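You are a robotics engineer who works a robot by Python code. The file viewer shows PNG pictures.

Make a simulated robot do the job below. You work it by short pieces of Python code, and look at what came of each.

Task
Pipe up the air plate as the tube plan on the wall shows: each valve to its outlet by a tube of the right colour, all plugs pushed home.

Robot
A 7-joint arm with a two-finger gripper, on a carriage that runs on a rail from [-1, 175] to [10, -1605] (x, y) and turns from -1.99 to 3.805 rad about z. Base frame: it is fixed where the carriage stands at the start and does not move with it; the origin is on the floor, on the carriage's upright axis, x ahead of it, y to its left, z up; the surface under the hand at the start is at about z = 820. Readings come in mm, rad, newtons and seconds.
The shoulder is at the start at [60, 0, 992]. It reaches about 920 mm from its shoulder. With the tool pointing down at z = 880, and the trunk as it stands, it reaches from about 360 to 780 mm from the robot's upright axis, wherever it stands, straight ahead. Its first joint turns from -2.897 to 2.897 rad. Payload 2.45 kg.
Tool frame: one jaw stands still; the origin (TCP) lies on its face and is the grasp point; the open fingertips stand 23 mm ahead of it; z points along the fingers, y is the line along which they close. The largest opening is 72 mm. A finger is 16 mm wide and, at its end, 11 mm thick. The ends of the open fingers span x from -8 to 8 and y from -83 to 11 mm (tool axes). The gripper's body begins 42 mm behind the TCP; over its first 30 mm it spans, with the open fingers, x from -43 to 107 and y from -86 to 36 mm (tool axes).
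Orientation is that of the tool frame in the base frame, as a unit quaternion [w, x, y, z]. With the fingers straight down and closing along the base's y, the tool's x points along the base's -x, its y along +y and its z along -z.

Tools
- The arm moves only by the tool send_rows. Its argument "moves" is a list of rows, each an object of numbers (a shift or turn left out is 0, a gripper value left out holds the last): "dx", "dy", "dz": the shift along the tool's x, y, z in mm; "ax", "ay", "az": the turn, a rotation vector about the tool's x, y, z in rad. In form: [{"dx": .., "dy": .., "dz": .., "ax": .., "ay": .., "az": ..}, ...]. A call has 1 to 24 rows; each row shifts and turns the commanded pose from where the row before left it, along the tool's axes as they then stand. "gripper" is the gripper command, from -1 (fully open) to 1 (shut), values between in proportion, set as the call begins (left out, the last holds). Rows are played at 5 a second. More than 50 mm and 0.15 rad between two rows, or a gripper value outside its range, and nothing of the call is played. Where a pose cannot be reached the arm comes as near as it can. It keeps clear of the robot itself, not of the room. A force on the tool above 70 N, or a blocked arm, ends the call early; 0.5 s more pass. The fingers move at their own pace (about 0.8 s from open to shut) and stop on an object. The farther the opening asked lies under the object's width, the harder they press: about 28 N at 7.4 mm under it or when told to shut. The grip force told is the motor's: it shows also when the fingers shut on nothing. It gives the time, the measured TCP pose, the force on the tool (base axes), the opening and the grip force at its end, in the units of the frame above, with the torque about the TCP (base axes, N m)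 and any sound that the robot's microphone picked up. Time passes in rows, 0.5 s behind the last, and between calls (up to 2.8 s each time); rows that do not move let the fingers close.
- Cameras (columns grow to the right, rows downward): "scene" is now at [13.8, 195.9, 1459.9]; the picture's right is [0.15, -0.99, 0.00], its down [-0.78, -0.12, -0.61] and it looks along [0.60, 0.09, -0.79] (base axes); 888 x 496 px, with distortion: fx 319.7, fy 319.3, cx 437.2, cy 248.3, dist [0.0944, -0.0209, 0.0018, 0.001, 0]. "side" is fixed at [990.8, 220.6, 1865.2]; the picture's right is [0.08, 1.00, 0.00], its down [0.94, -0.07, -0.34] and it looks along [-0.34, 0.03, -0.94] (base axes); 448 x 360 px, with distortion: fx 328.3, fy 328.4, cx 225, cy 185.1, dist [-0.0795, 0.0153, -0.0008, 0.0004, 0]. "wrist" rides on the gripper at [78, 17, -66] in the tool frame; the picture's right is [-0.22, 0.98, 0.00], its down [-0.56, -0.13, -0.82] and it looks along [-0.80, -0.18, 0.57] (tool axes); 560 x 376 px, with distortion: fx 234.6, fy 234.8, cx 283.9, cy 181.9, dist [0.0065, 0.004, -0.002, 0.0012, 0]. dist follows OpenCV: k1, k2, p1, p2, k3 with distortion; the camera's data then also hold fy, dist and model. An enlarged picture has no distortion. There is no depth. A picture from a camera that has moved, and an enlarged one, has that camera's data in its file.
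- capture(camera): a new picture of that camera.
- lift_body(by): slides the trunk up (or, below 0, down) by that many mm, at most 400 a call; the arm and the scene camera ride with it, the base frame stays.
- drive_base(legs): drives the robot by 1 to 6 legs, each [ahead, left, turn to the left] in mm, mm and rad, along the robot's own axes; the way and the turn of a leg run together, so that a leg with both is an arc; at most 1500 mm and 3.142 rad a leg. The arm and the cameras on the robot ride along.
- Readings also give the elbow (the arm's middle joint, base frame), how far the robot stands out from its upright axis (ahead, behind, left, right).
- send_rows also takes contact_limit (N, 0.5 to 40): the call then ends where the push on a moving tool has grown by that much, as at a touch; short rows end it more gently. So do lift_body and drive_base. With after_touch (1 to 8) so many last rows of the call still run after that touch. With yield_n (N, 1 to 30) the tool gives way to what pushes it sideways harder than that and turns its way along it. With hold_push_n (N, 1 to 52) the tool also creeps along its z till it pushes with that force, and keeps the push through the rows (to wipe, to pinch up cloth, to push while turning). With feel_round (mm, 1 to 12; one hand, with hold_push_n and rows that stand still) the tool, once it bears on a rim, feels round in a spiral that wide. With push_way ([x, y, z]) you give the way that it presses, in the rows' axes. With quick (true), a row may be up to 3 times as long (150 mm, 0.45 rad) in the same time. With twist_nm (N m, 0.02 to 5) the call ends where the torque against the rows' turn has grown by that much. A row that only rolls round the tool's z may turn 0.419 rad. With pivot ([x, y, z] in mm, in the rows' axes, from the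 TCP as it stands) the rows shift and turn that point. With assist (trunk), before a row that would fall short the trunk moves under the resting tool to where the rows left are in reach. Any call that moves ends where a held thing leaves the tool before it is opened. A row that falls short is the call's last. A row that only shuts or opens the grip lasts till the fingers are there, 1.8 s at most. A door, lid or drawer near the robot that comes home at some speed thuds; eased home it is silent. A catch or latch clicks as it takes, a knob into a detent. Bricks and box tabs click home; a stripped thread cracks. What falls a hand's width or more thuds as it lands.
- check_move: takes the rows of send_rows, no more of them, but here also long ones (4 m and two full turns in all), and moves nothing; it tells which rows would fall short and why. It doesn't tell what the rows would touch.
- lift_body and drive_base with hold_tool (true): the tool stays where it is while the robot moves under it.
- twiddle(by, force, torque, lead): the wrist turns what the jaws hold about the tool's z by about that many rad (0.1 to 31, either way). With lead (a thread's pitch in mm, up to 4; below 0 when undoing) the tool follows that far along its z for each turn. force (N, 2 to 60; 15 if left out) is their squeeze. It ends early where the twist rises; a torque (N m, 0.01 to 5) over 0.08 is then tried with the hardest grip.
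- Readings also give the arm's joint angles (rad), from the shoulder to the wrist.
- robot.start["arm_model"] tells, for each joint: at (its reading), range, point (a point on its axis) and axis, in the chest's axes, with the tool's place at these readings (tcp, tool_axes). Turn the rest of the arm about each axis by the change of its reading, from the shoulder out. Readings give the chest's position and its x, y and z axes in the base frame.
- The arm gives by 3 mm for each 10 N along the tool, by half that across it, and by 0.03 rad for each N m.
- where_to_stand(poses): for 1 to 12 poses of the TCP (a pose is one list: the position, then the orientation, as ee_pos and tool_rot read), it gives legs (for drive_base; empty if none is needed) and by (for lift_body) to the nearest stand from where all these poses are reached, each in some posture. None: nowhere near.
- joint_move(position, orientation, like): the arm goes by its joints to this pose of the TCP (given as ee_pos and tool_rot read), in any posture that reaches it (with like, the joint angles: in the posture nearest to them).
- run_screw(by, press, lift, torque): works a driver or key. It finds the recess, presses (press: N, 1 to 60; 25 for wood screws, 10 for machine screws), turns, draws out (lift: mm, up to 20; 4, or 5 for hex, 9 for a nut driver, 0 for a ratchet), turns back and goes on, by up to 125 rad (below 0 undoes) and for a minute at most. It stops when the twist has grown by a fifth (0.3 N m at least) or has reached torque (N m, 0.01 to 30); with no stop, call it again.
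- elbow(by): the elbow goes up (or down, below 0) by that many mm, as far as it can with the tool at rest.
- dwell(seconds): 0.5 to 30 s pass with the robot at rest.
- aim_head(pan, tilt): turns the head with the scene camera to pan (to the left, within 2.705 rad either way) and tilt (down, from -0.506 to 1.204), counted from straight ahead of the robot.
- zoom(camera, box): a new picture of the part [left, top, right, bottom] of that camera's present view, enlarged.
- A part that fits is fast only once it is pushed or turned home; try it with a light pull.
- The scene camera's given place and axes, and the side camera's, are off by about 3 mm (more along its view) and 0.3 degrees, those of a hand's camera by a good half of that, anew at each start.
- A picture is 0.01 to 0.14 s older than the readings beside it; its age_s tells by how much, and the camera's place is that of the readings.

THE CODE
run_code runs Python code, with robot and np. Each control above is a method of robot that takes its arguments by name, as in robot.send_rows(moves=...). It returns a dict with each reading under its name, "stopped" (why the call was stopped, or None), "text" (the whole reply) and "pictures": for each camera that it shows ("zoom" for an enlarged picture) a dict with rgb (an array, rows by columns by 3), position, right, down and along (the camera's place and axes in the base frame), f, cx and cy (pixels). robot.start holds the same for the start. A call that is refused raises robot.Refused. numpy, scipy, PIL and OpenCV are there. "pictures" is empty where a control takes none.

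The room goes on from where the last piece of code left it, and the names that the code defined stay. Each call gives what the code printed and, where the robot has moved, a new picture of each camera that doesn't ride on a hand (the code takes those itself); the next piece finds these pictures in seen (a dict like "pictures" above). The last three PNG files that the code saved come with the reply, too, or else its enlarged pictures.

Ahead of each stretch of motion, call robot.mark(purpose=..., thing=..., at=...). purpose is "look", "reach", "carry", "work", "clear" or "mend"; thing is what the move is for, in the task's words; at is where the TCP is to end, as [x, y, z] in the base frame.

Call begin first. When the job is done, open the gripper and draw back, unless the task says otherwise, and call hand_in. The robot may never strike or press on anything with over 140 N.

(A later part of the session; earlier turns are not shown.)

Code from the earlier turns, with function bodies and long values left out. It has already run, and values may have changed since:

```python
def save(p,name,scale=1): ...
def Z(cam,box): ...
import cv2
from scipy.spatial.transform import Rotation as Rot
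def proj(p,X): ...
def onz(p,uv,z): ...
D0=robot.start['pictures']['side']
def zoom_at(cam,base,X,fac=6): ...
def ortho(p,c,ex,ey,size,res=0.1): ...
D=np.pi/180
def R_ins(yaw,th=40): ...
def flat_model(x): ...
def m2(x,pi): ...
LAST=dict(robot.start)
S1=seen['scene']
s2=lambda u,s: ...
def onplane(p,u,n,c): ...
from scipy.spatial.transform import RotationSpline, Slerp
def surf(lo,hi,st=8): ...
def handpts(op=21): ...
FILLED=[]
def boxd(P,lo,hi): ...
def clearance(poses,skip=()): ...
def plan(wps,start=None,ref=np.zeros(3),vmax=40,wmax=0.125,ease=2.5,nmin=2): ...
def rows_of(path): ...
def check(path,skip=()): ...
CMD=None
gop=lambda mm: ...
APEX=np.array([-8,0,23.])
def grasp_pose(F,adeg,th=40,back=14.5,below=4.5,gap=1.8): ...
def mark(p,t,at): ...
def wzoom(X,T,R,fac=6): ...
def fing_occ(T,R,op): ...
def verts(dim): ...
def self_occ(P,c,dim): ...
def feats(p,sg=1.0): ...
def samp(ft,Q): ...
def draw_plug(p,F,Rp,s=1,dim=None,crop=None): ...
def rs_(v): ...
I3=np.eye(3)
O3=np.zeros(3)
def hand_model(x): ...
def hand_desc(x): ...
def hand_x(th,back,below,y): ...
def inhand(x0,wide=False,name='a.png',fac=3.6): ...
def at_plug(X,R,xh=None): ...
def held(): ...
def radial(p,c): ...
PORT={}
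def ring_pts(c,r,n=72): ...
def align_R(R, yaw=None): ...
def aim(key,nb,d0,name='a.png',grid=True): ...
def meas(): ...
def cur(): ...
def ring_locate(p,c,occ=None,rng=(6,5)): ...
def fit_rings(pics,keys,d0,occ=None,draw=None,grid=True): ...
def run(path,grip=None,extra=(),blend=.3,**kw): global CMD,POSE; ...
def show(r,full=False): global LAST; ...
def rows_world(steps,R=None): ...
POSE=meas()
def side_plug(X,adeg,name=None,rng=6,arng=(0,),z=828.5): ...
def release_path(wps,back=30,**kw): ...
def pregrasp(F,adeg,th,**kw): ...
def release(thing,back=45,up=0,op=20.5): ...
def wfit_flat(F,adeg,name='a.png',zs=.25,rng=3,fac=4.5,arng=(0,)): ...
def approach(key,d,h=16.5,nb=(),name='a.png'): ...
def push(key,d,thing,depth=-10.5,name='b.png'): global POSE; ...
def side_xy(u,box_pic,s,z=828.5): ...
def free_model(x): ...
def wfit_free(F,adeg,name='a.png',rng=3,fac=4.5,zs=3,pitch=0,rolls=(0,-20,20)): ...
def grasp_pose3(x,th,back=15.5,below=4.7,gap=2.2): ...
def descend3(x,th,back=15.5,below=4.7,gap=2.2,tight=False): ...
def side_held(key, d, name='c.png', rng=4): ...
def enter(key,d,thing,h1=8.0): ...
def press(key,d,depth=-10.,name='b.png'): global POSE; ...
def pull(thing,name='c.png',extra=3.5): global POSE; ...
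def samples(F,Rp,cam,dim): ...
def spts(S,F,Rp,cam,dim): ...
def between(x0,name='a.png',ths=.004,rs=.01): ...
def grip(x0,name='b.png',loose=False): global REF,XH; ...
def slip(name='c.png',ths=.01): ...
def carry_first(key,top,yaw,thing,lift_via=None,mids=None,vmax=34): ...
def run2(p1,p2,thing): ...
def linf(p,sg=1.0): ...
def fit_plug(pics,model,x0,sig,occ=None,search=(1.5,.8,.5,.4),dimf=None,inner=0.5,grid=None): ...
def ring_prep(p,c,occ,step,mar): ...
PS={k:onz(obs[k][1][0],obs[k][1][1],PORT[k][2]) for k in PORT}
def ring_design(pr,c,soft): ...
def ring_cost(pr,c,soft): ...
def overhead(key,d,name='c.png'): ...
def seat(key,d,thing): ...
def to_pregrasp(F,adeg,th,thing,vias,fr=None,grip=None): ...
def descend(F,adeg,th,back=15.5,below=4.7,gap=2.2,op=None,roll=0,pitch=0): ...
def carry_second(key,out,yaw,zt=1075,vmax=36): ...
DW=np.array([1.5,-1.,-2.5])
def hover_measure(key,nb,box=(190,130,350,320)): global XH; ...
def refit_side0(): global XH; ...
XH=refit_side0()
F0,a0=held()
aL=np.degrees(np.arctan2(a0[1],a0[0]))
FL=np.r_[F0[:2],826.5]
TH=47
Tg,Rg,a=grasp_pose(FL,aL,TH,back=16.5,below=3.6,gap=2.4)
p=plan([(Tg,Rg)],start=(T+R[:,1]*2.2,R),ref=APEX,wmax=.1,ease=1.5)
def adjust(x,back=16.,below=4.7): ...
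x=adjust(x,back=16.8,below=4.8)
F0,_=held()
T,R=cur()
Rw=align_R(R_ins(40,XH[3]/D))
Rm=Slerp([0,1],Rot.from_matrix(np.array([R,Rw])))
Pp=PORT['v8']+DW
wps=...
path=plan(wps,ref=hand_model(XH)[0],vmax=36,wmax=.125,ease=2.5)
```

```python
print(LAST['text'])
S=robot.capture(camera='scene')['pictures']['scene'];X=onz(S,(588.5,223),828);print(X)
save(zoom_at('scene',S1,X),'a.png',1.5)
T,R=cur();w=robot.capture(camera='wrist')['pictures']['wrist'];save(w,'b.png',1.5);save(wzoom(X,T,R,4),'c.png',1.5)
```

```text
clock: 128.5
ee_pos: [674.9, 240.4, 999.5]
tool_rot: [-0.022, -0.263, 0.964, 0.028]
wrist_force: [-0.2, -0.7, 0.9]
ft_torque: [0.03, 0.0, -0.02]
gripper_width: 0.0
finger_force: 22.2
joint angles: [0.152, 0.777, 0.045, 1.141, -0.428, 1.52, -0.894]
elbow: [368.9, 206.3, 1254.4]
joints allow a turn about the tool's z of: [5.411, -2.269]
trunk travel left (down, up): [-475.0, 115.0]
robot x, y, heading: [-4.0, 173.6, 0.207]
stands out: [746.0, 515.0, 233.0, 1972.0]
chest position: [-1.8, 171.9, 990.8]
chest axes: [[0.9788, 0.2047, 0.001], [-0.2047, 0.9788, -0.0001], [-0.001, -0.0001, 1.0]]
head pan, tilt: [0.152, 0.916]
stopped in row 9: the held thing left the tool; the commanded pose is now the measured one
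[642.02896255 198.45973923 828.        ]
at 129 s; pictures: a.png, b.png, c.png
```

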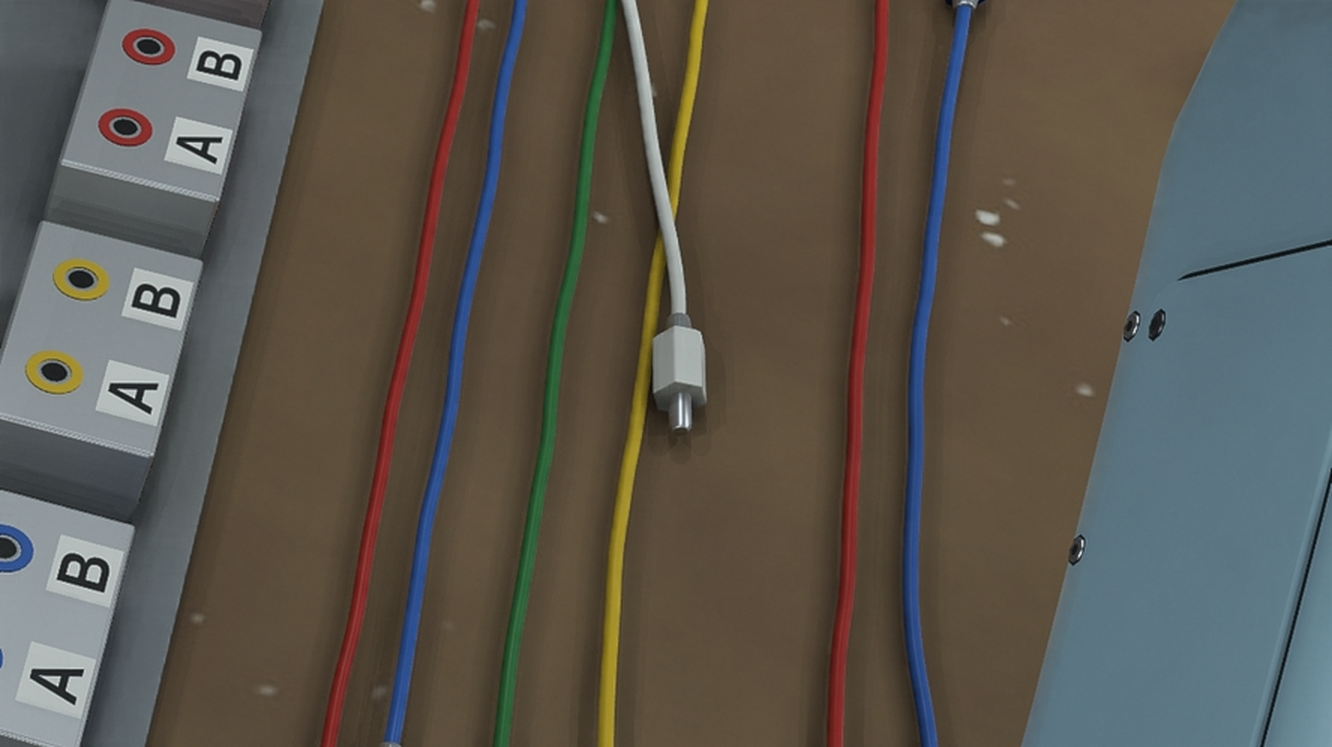

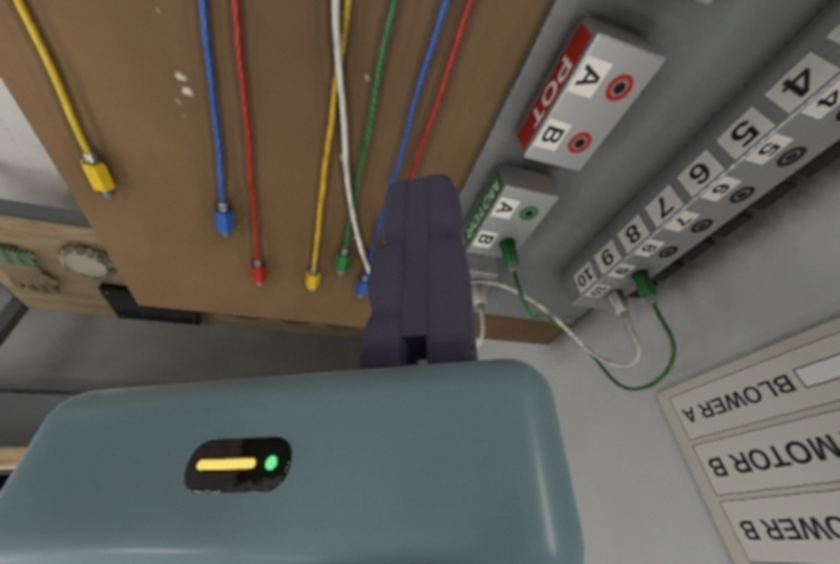

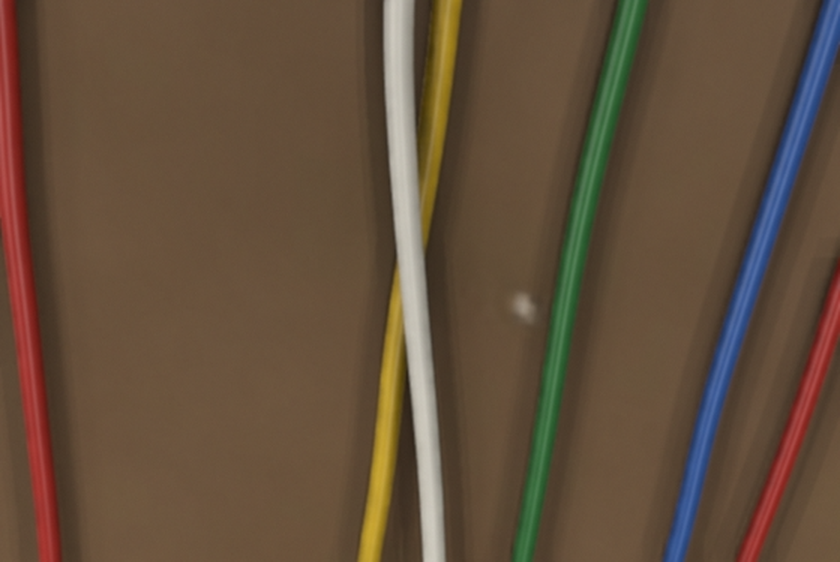

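```python
ps=zoom_at('scene',S1,X);off=np.array([1.9,-1.3,0])
xs,q=fit_plug([ps],free_model,[*(onz(ps,s2((679,396),1.5),828.5)),185*D,0,0],[5,5,.5,.2,.05,.6],grid=[(0,np.arange(-4,4.1,2)),(1,np.arange(-3,3.1,1.5)),(5,[0,.26,.52,-.26])]);print(xs[:3],xs[3:]/D,q)
FL=xs[:3]+off+[0,0,-2];aL=xs[3]/D;TH=52
Tp,Rg,Tg=pregrasp(FL,aL,TH,back=16.5,below=2)
path=plan([(Tp,Rg)],ref=np.array([0,-7,20.]),vmax=25,ease=2);path.append(path[-1]);check(path)
mark('mend','first white tube, loose plug',Tg)
r=run(path,grip=gop(22))
xl=wfit_free(FL,aL,zs=2,fac=3.8)
```

```text
[631.98316987 198.46000326 828.03021911] [ 1.85724808e+02  5.60332103e-02 -1.32017097e+00] (0.096, 118)
rows 10 clear {'fing': (30.0, 'table'), 'fing_p': (168.7, 'gB'), 'body': (60.5, 'table'), 'body_p': (126.6, 'gB'), 'cam': (147.4, 'rblk'), 'cam_p': (200.9, 'gB')} | every row is in reach
clock 130.8 | pos [672.9, 210.4, 871.7] | force [0.1, 0.3, 0.0] | torque [0.01, -0.01, 0.02] | width 22.1 | force 0.1 | joint angles [0.117, 1.34, -0.197, 0.461, -1.033, 2.714, -1.271]
   err [-0.2 -0.  -1.4] [-0.01  0.57 -0.03]
  wrist plug [635.8 196.8 828.3] [185.6  -0.3  -1. ] (0.019, 106)
  wrist plug [635.8 196.8 828.2] [186.   -0.3 -37.3] (0.027, 78)
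  wrist plug [635.8 196.9 828.3] [186.   -0.4  22.9] (0.036, 78)
at 131 s; pictures: scene, side, a.png
```

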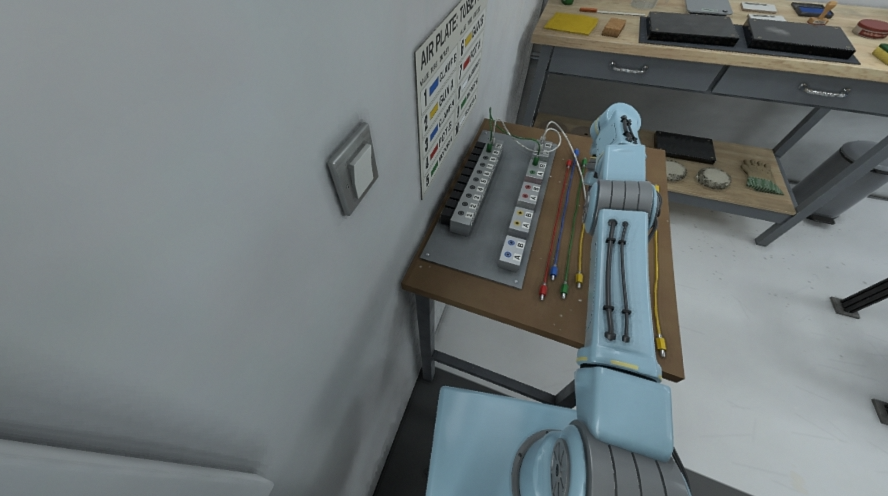

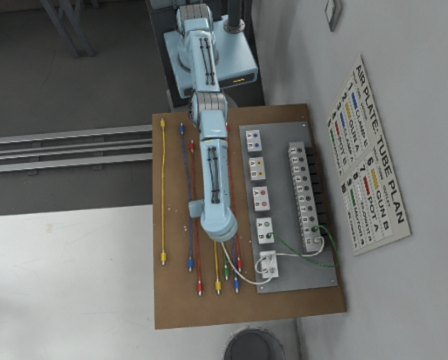

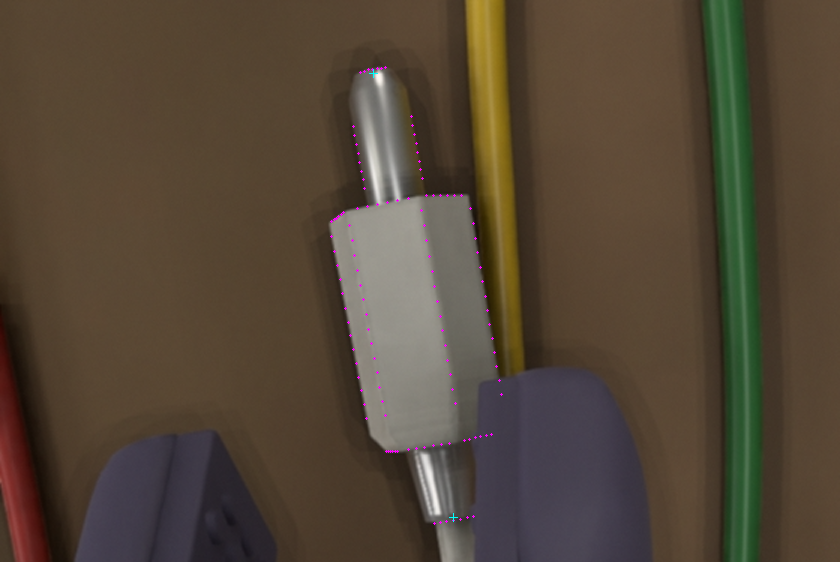

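```python
xl[2]=827.9;xl[4]=0
Tg,Rg=grasp_pose3(xl,TH,16.8,1.6,2.2);y=Rg[:,1]
T,R=cur();p1=plan([(Tg,Rg)],vmax=12,ease=1.5)
path=p1+[(Tg-y*3,Rg),(Tg-y*9,Rg),(Tg-y*15,Rg),(Tg-y*17,Rg),(Tg-y*16+[0,0,-1],Rg),(Tg-y*15.5+[0,0,-4.0],Rg),(Tg-y*15.5+[0,0,-4.0],Rg)]
check(path);r=run(path,contact_limit=5,blend=.2)
x=between(hand_x(TH,16.8,5.6,-9.2),rs=.1)
```

```text
rows 11 clear {'fing': (2.3, 'table'), 'fing_p': (168.5, 'gB'), 'body': (32.8, 'table'), 'body_p': (116.9, 'gB'), 'cam': (119.7, 'table'), 'cam_p': (200.2, 'gB')} | every row is in reach
clock 133.8 | pos [661.3, 192.3, 843.9] | force [0.6, -0.7, 0.7] | torque [-0.01, 0.04, -0.02] | width 22.1 | force 0.0 | joint angles [0.136, 1.278, -0.154, 0.681, -0.798, 2.347, -1.002]
   err [ 0.4 -1.1 -1.4] [0.16 0.11 0.15]
  between back 15.88 below 5.07 y -9.60 th 52.04 side -10.05 roll 0.5 (0.025, 92)
at 134 s; pictures: scene, side, a.png
```

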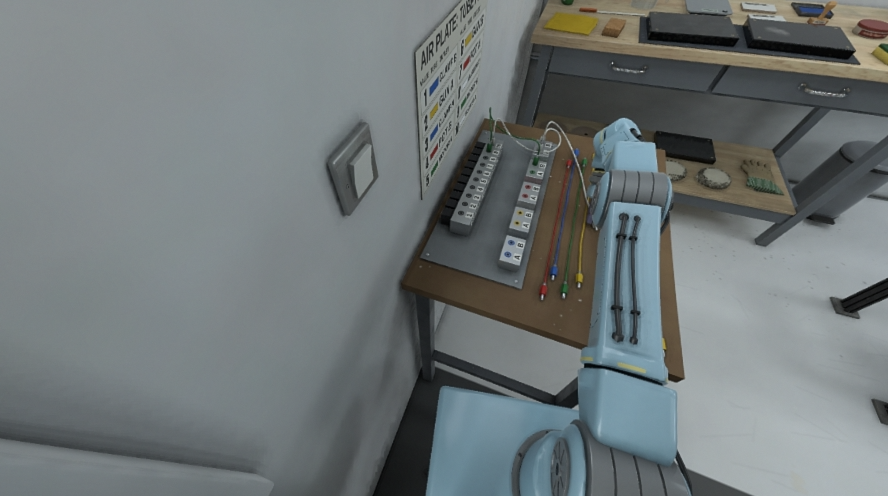

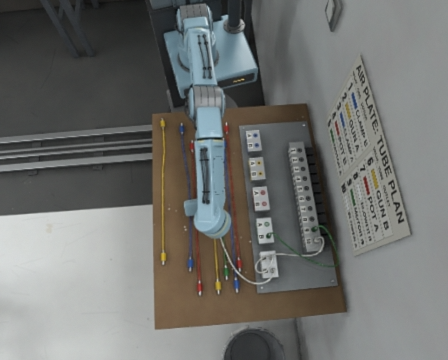

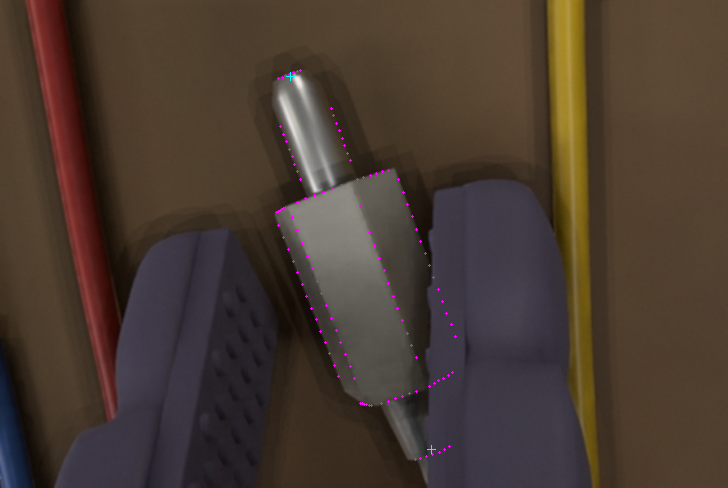

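```python
T,R=cur();F,Rp=hand_model(x);Fw=T+R@F;aw=R@Rp[:,2]
xw=np.r_[Fw,np.arctan2(aw[1],aw[0]),0,0]
Tg,Rg=grasp_pose3(xw,TH,17,6.0,1.4)
path=plan([(Tg,Rg)],ref=APEX,wmax=.1,ease=1);path.append(path[-1]);check(path)
r=run(path,contact_limit=5,blend=0)
x=between(hand_x(TH,17,6.0,-8.9),rs=.1)
grip(x)
```

```text
rows 4 clear {'fing': (1.1, 'table'), 'fing_p': (184.2, 'gB'), 'body': (31.5, 'table'), 'body_p': (112.2, 'gB'), 'cam': (118.5, 'table'), 'cam_p': (212.8, 'gB')} | every row is in reach
clock 134.8 | pos [662.0, 194.9, 843.4] | force [-0.1, -0.5, 0.3] | torque [-0.02, 0.0, 0.04] | width 22.1 | force 0.0 | joint angles [0.103, 1.265, -0.152, 0.709, -0.85, 2.279, -1.093]
   err [ 0.2  0.2 -0.7] [-0.09 -0.3   0.05]
  between back 17.61 below 5.69 y -9.59 th 52.05 side -0.04 roll 0.2 (0.018, 102)
clock 135.6 | pos [661.9, 194.9, 843.4] | force [0.2, -0.8, 0.5] | torque [-0.01, 0.0, 0.03] | width 13.6 | force 28.1 | joint angles [0.103, 1.265, -0.152, 0.709, -0.848, 2.279, -1.093]
    None ['mean force: [0.16, 0.26, -0.14]']
  gripped back 17.63 below 5.77 y -7.14 th 52.07 side 0.47 roll 0.1 (0.024, 79)
at 136 s; pictures: scene, side, a.png, b.png
```

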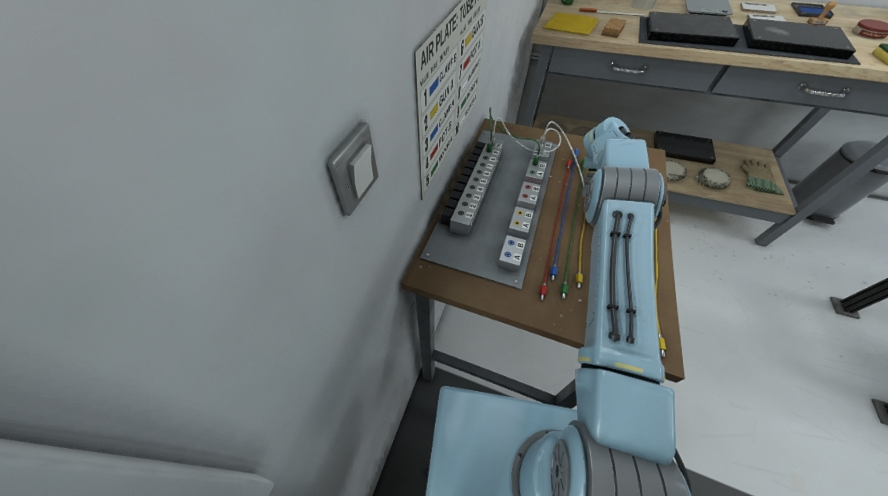

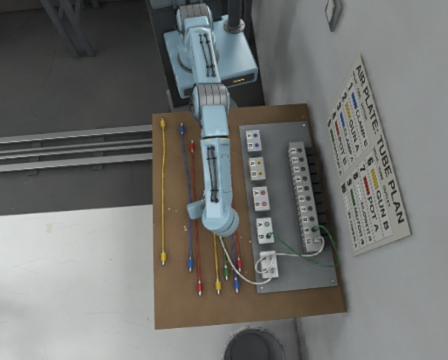

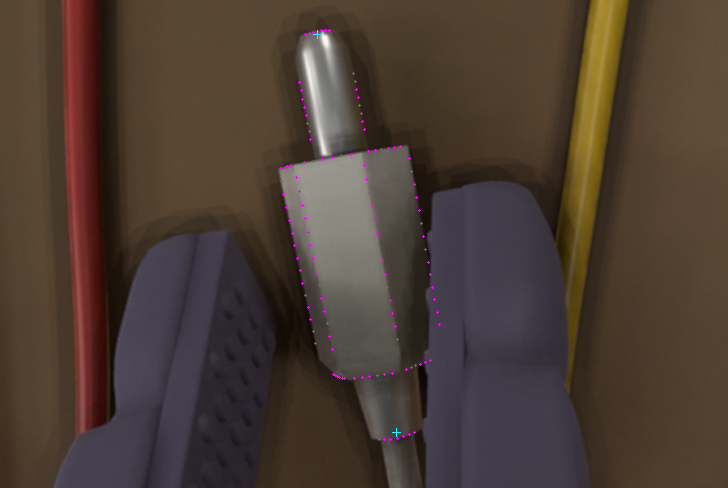

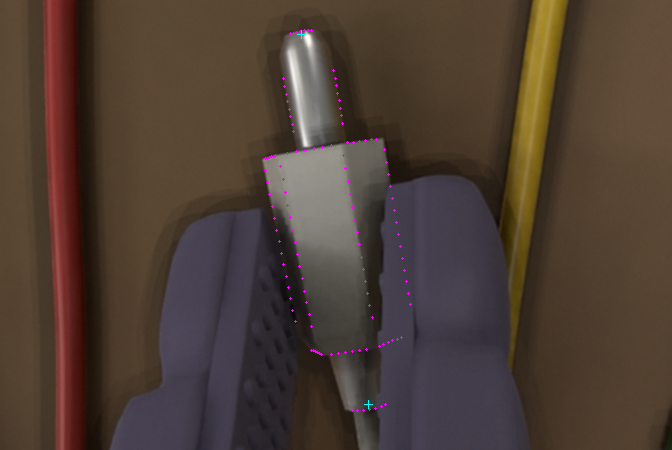

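```python
F0,_=held();T,R=cur();Rw=align_R(R_ins(42,XH[3]/D));Rm=Slerp([0,1],Rot.from_matrix(np.array([R,Rw])));Pp=PORT['v8']+DW
wps=[at_plug(F0+[14,9,35],Rm(.12).as_matrix()),at_plug([715,290,990],Rm(.68).as_matrix())]
path=plan(wps,ref=hand_model(XH)[0],vmax=22,wmax=.09,ease=2.5);check(path)
mark('carry','first white tube to valve 8',at_plug(Pp+[0,0,22],Rw)[0])
r=run(path)
if not r['stopped']: x=slip('a.png')
save(Z('side',[190,130,350,320]),'b.png',2.2);save(zoom_at('scene',S1,[820,350,920]),'c.png',1.3)
```

```text
rows 15 clear {'fing': (1.0, 'table'), 'fing_p': (142.3, 'gB'), 'body': (31.8, 'table'), 'body_p': (112.3, 'gB'), 'cam': (118.3, 'table'), 'cam_p': (215.7, 'gB')} | every row is in reach
clock 139.1 | pos [708.2, 290.4, 1020.1] | force [-0.6, 0.7, -0.5] | torque [0.05, 0.05, -0.02] | width 13.6 | force 27.6 | joint angles [0.236, 0.698, 0.222, 1.29, -0.122, 0.972, -0.791]
   err [-1.7 -1.8 -1. ] [-0.13 -0.16 -0.28]
  now back 17.72 below 5.69 y -7.08 th 52.60 side 0.25 roll -0.1 (0.033, 72)
at 139 s; pictures: scene, side, a.png, b.png, c.png
```

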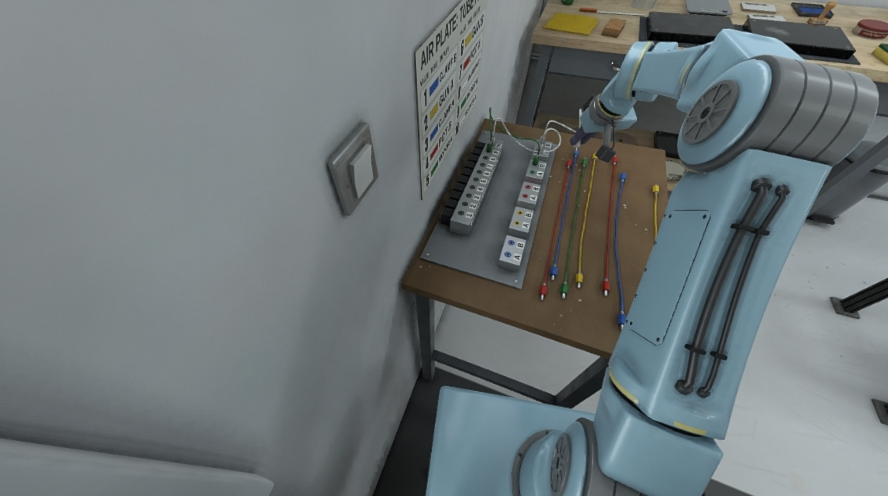

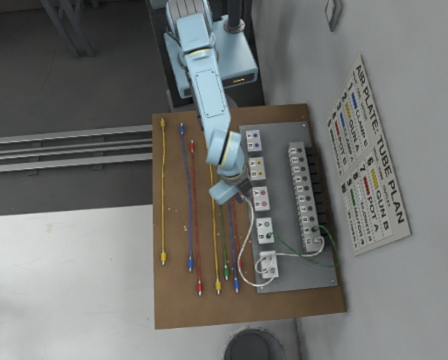

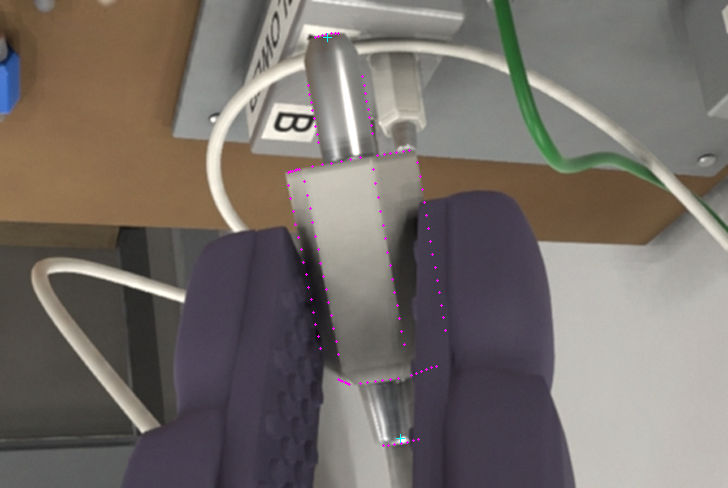

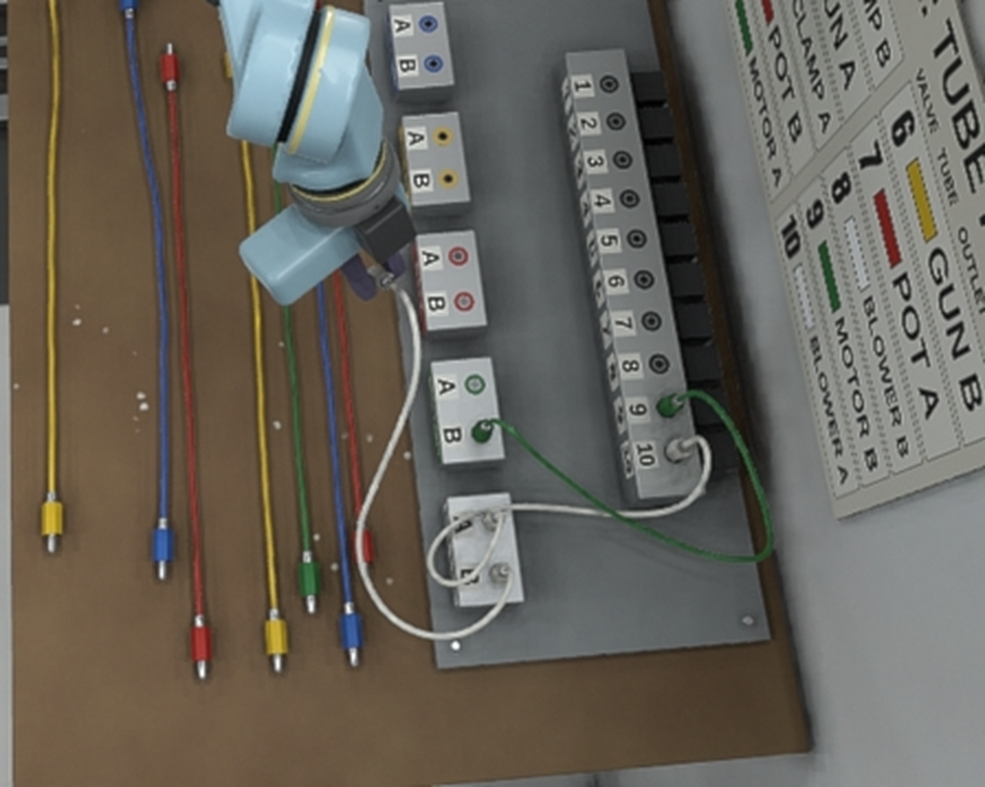

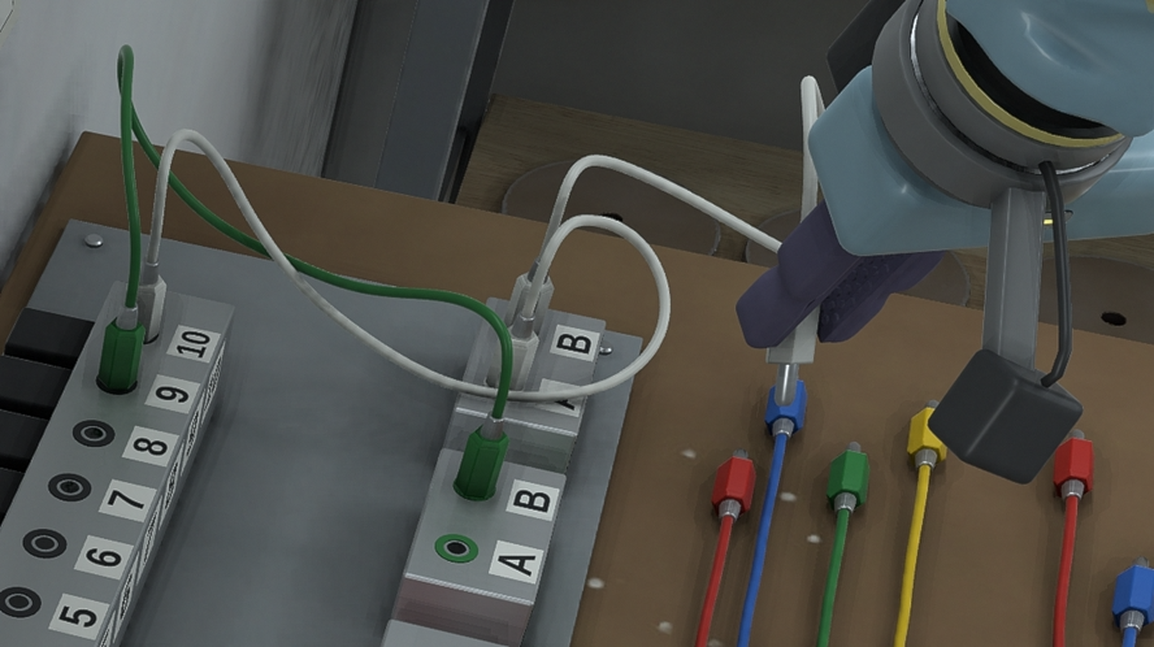

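```python
wps=[at_plug([760,345,1085],Rm(.9).as_matrix()),at_plug([790,440,1095],Rw),at_plug(Pp+[2,-6,110],Rw),at_plug(Pp+[0,0,22],Rw)]
path=plan(wps,ref=hand_model(XH)[0],vmax=28,wmax=.1,ease=2.5);path.append(path[-1]);check(path)
print('  final',clearance([at_plug(Pp+[0,0,-1],Rw)]))
r=run(path)
if not r['stopped']: d,u,v,sc,h,l=hover_measure('v8',['v7'])
```

```text
rows 20 clear {'fing': (24.4, 'manif'), 'fing_p': (15.8, 'v9'), 'body': (56.3, 'manif'), 'body_p': (62.1, 'gB'), 'cam': (18.5, 'manif'), 'cam_p': (136.6, 'v9')} | every row is in reach
  final {'fing': (1.4, 'manif'), 'fing_p': (11.8, 'v9'), 'body': (33.3, 'manif'), 'body_p': (55.7, 'gB'), 'cam': (12.4, 'manif'), 'cam_p': (136.6, 'v9')}
clock 143.4 | pos [743.4, 502.9, 917.1] | force [-0.7, 0.7, 0.9] | torque [0.05, 0.05, 0.01] | width 13.6 | force 27.6 | joint angles [0.098, 0.974, 0.476, 1.339, 0.154, 0.058, -0.7]
   err [-1.5  0.2 -0.3] [0.16 0.17 0.16]
  now back 17.77 below 5.40 y -7.05 th 53.14 side 0.23 roll -1.4 (0.034, 79)
  d [ 2.37  0.39 -1.82] (0.716, [0.85, 0.83]) F-port [-1.42 -1.17 21.19] axis [-0.008 -0.005 -1.   ]
  overhead: along 1.71 lateral -1.12 (shift 3.55 -1.20) score 25
at 143 s; pictures: scene, side, a.png, c.png, b.png
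```

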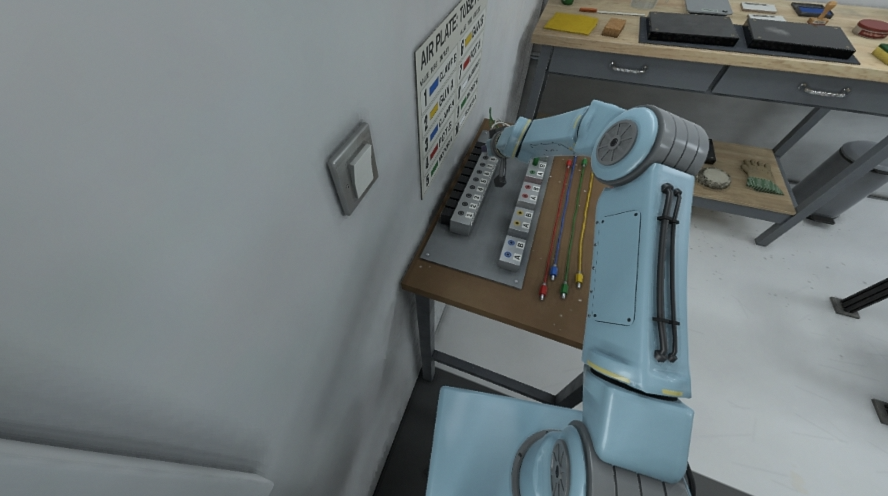

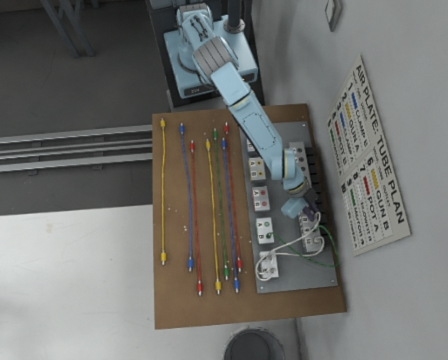

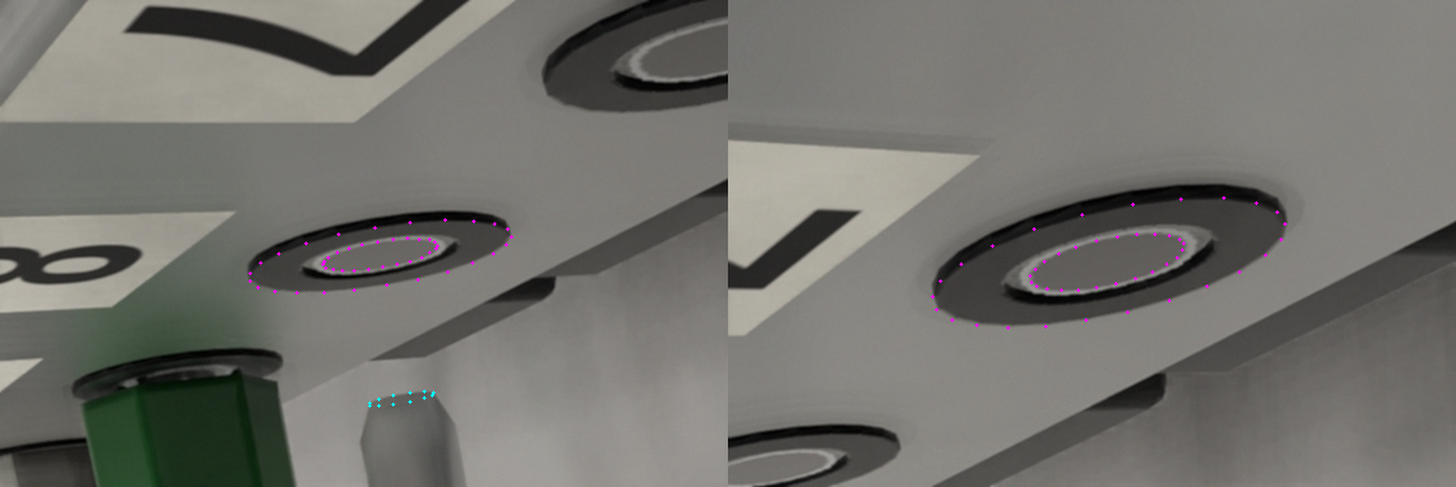

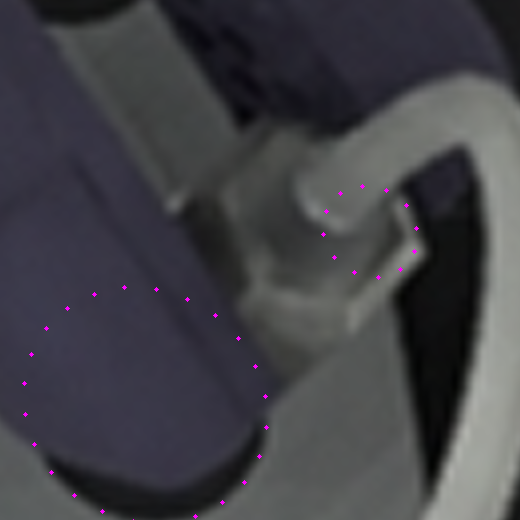

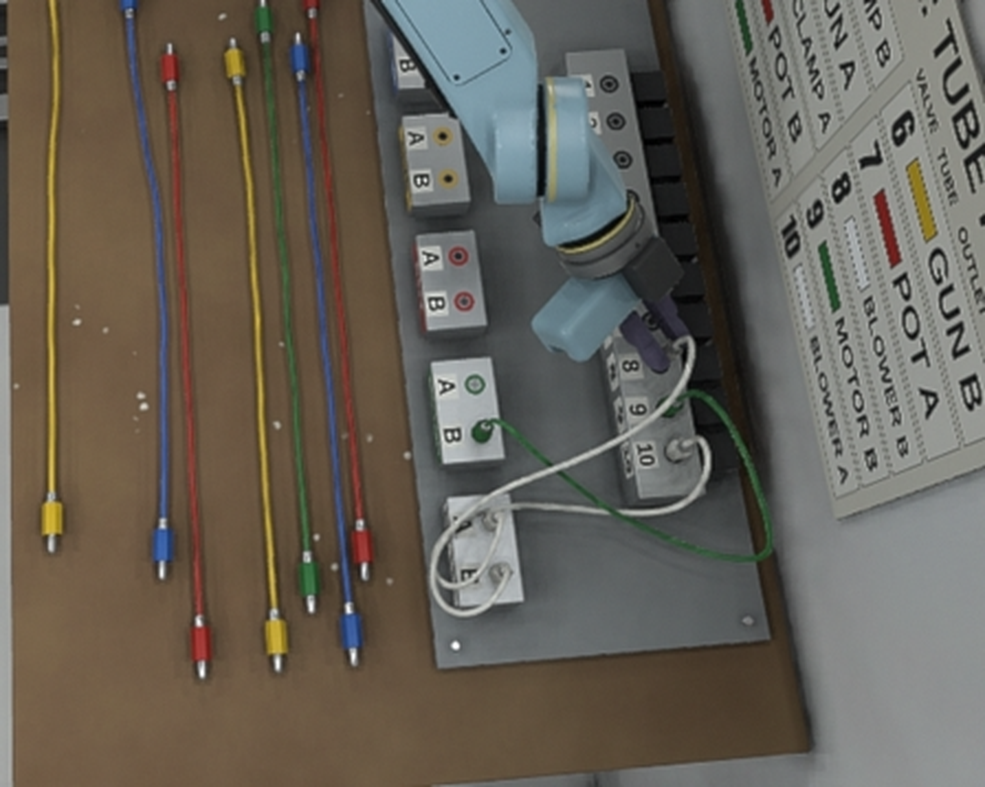

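```python
T,R=cur();tl=[]
def bright(im,t=150): return np.clip(im*(t/np.percentile(im,80)),0,255).astype(np.uint8)
for k in ['v9','v10']:
    p=wzoom(PORT[k]+d+[0,0,8],T,R);tl.append(bright(p['rgb'])[::-1,::-1])
save(np.hstack(tl),'a.png',1.4)
tl=[]
for k in ['gB','wA','wB']:
    p=zoom_at('scene',S1,PORT[k]+[0,0,12]);u=proj(p,PORT[k]+[-2,1,12]).astype(int);tl.append(cv2.resize(p['rgb'][u[1]-50:u[1]+50,u[0]-50:u[0]+50],None,fx=4,fy=4,interpolation=cv2.INTER_CUBIC))
save(np.hstack(tl),'b.png')
```

```text
at 143 s; pictures: a.png, b.png
```

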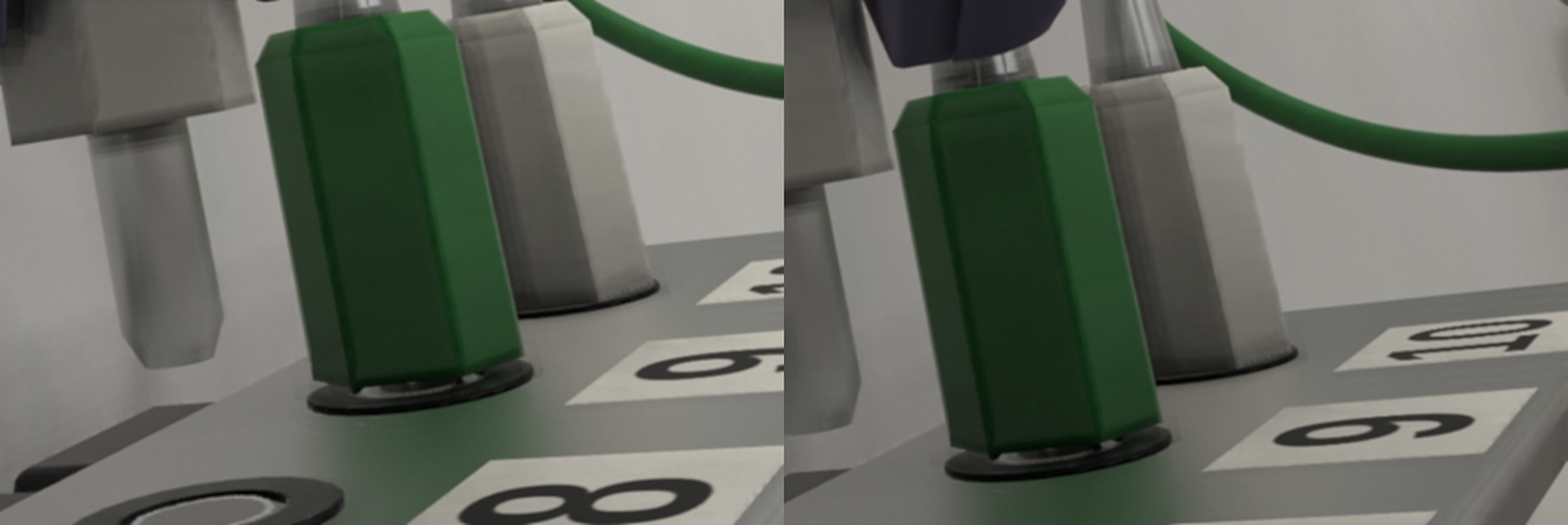

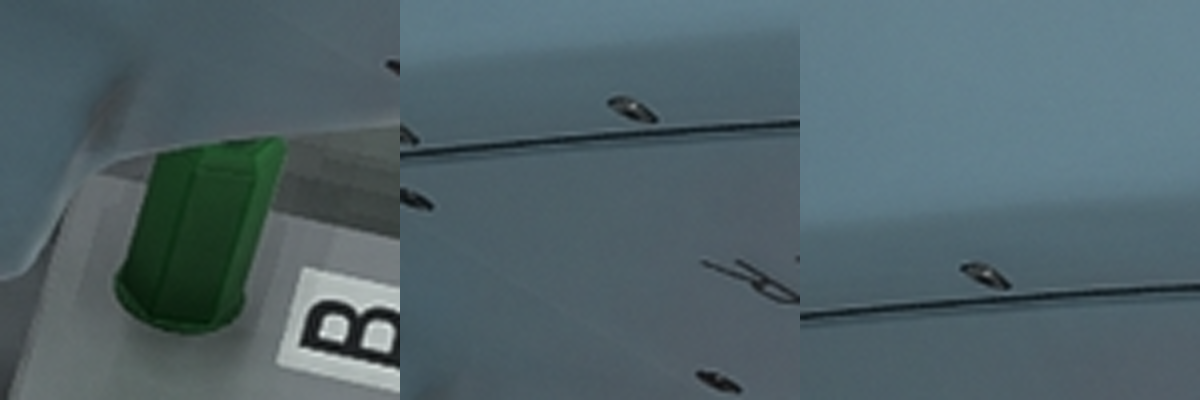

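```python
def pull(thing,name='c.png',extra=2.0):
    global POSE
    T,R=cur();up=(POSE[0][2]-CMD[0][2])+extra
    mark('work','light pull on '+thing,T)
    r=robot.send_rows(moves=rows_world([[0,0,up/3]]*3)+[{},{}]);show(r)
    POSE=(CMD[0]+[0,0,up],CMD[1])
    if name: save(wzoom(hand_model(XH)[0],O3,I3,4),name,1.3)
    return r
def seat(key,d,thing):
    r=enter(key,d,thing)
    if r['stopped'] or r['wrist_force'][2]>4.5:
        save(wzoom(hand_model(XH)[0],O3,I3,4),'b.png',1.3);print('NOT ENTERED');return False
    r=press(key,d)
    if 'snap' not in r['text']: print('NO SNAP');return False
    r=pull(thing,name='b.png')
    ok=r['mean force'][2]<-1.2
    print('HOLDS' if ok else 'CHECK PULL')
    if key not in FILLED: FILLED.append(key)
    return ok
ok=seat('v8',d-h*.4,'white tube plug into valve 8')
```

```text
clock 144.9 | pos [746.4, 504.7, 906.8] | force [-0.6, -0.6, -0.2] | torque [-0.01, 0.04, 0.01] | width 13.6 | force 28.2 | joint angles [0.098, 0.993, 0.482, 1.333, 0.15, 0.044, -0.7]
    stopped in row 5: the force on the tool changed by as much as was asked; the commanded pose now lies on the row's line, as far along as the tool got ["stopped in row 5: the force on the tool changed by as much as was asked; the commanded pose now lies on the row's line, as far along as the tool got"]
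   err [0.8 1.1 2.7] [-0.24  0.18  0.05]
NOT ENTERED
at 145 s; pictures: scene, side, b.png
```

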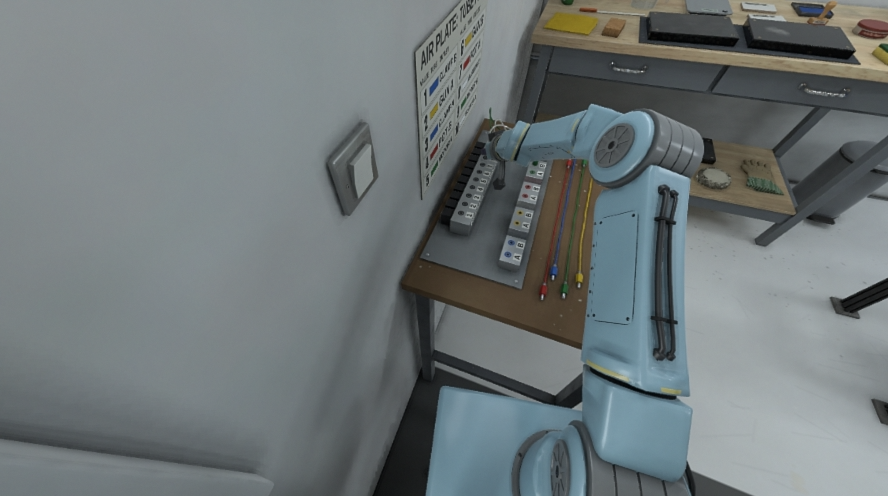

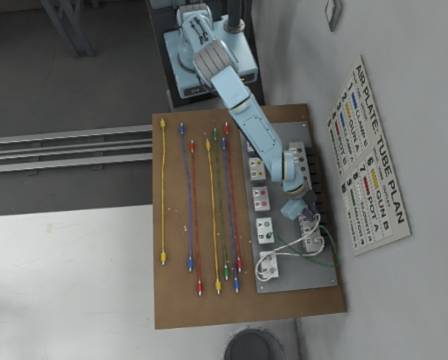

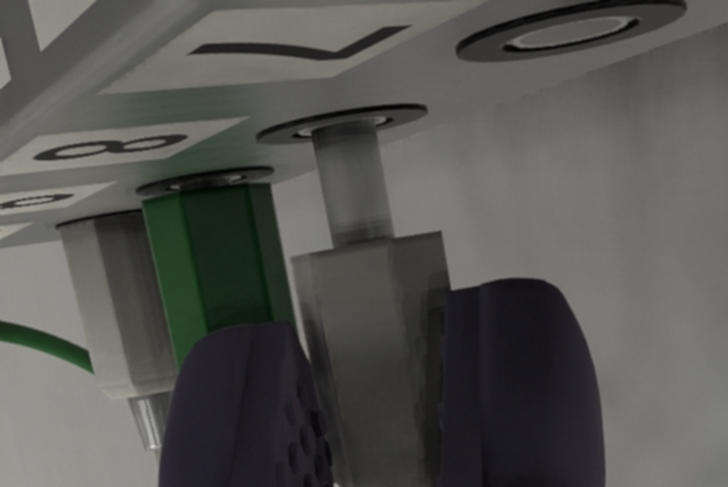

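```python
d=aim('v8',['v7'],d)
T,R=cur();F,Rp=hand_model(XH);top=T+R@(F-Rp[:,2]*32)-d+PS['v8']-PORT['v8']
def overview(key,d,name='c.png'):
    T,R=cur();F,Rp=hand_model(XH);off=PS[key]-PORT[key];top=T+R@(F-Rp[:,2]*32)-d+off;h=R[:,2]*[1,1,0];h/=np.linalg.norm(h);l=np.cross([0,0,1],h)
    ps=zoom_at('side',D0,top-[0,0,10]);c=np.r_[PS[key][:2],top[2]]
    im=ortho(ps,c,-l,-h,(24,24),.04);im=np.clip(im*(170/np.percentile(im,90)),0,255).astype(np.uint8)
    for t in np.arange(0,6.28,.3927): cv2.circle(im,(int(300+73.75*np.cos(t)),int(300+73.75*np.sin(t))),2,(255,0,255),-1)
    cv2.drawMarker(im,(300,300),(0,255,255),cv2.MARKER_CROSS,14);save(im,name)
    print('  predicted top: along %.2f lateral %.2f (picture: up = along, 25 px/mm)'%((top-c)@h,(top-c)@l))
overview('v8',d)
```

```text
d [ 3.99  1.82 -1.7 ] (0.77, [0.76, 0.87]) F-port [-1.19 -0.72 10.46] axis [-0.012 -0.009 -1.   ]
  predicted top: along -0.89 lateral 0.23 (picture: up = along, 25 px/mm)
at 145 s; pictures: a.png, c.png
```

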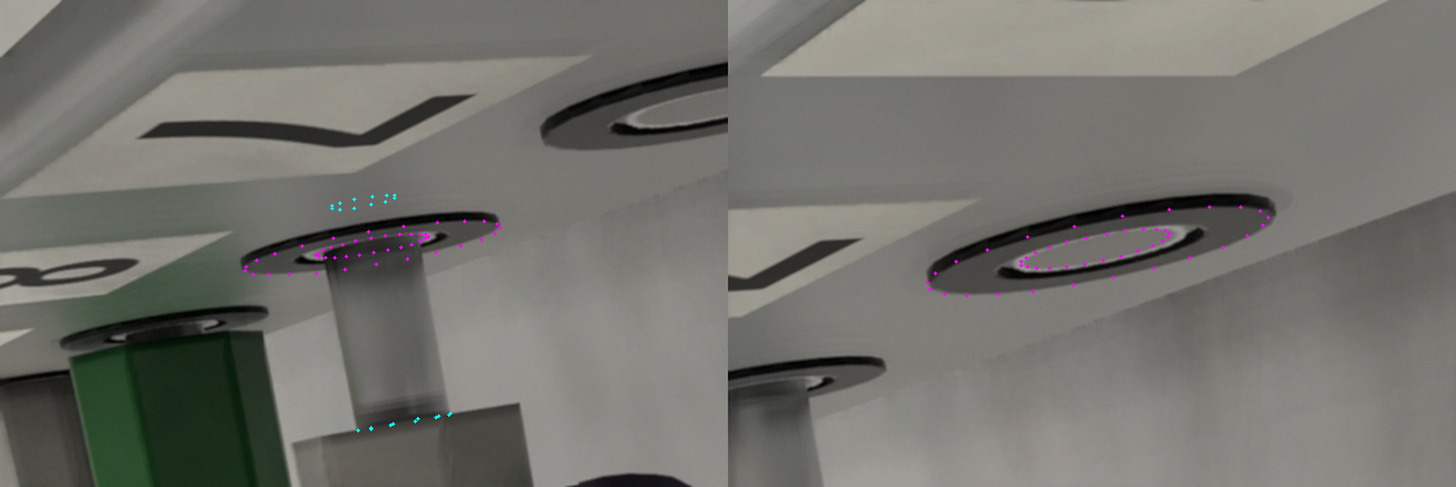

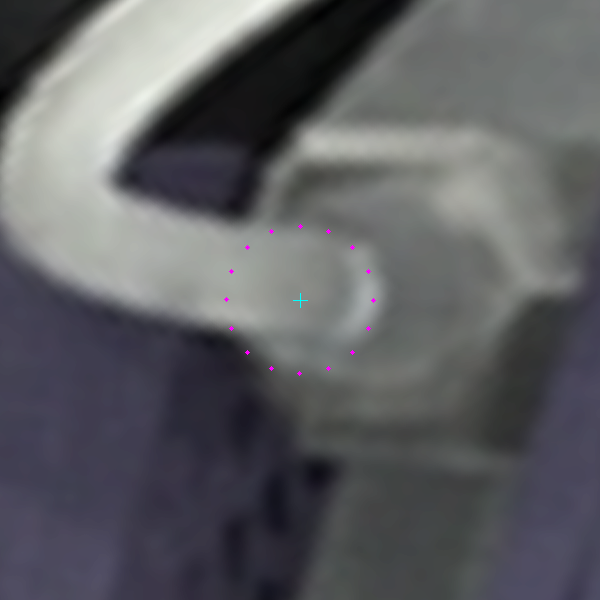

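```python
T,R=cur();R2=align_R(R);F0,_=held()
path=[(T,R),at_plug(F0+h*.6+[0,0,-.5],R2),at_plug(F0+h*.6+[0,0,-3],R2),at_plug(F0+h*.6+[0,0,-4],R2),at_plug(F0+h*.6+[0,0,-4],R2),at_plug(F0+h*.6+[0,0,-4],R2)]
r=run(path,contact_limit=10,blend=0)
save(wzoom(hand_model(XH)[0],O3,I3,4),'b.png',1.3)
```

```text
clock 146.1 | pos [745.5, 504.0, 902.9] | force [-1.6, -1.8, 2.0] | torque [-0.03, 0.0, -0.04] | width 13.6 | force 28.2 | joint angles [0.11, 1.002, 0.499, 1.342, 0.15, 0.016, -0.7]
    None ['mean force: [-1.75, -1.81, 3.03]']
   err [-1.  -0.9  0.4] [-0.02 -0.07 -0.16]
at 146 s; pictures: scene, side, b.png
```

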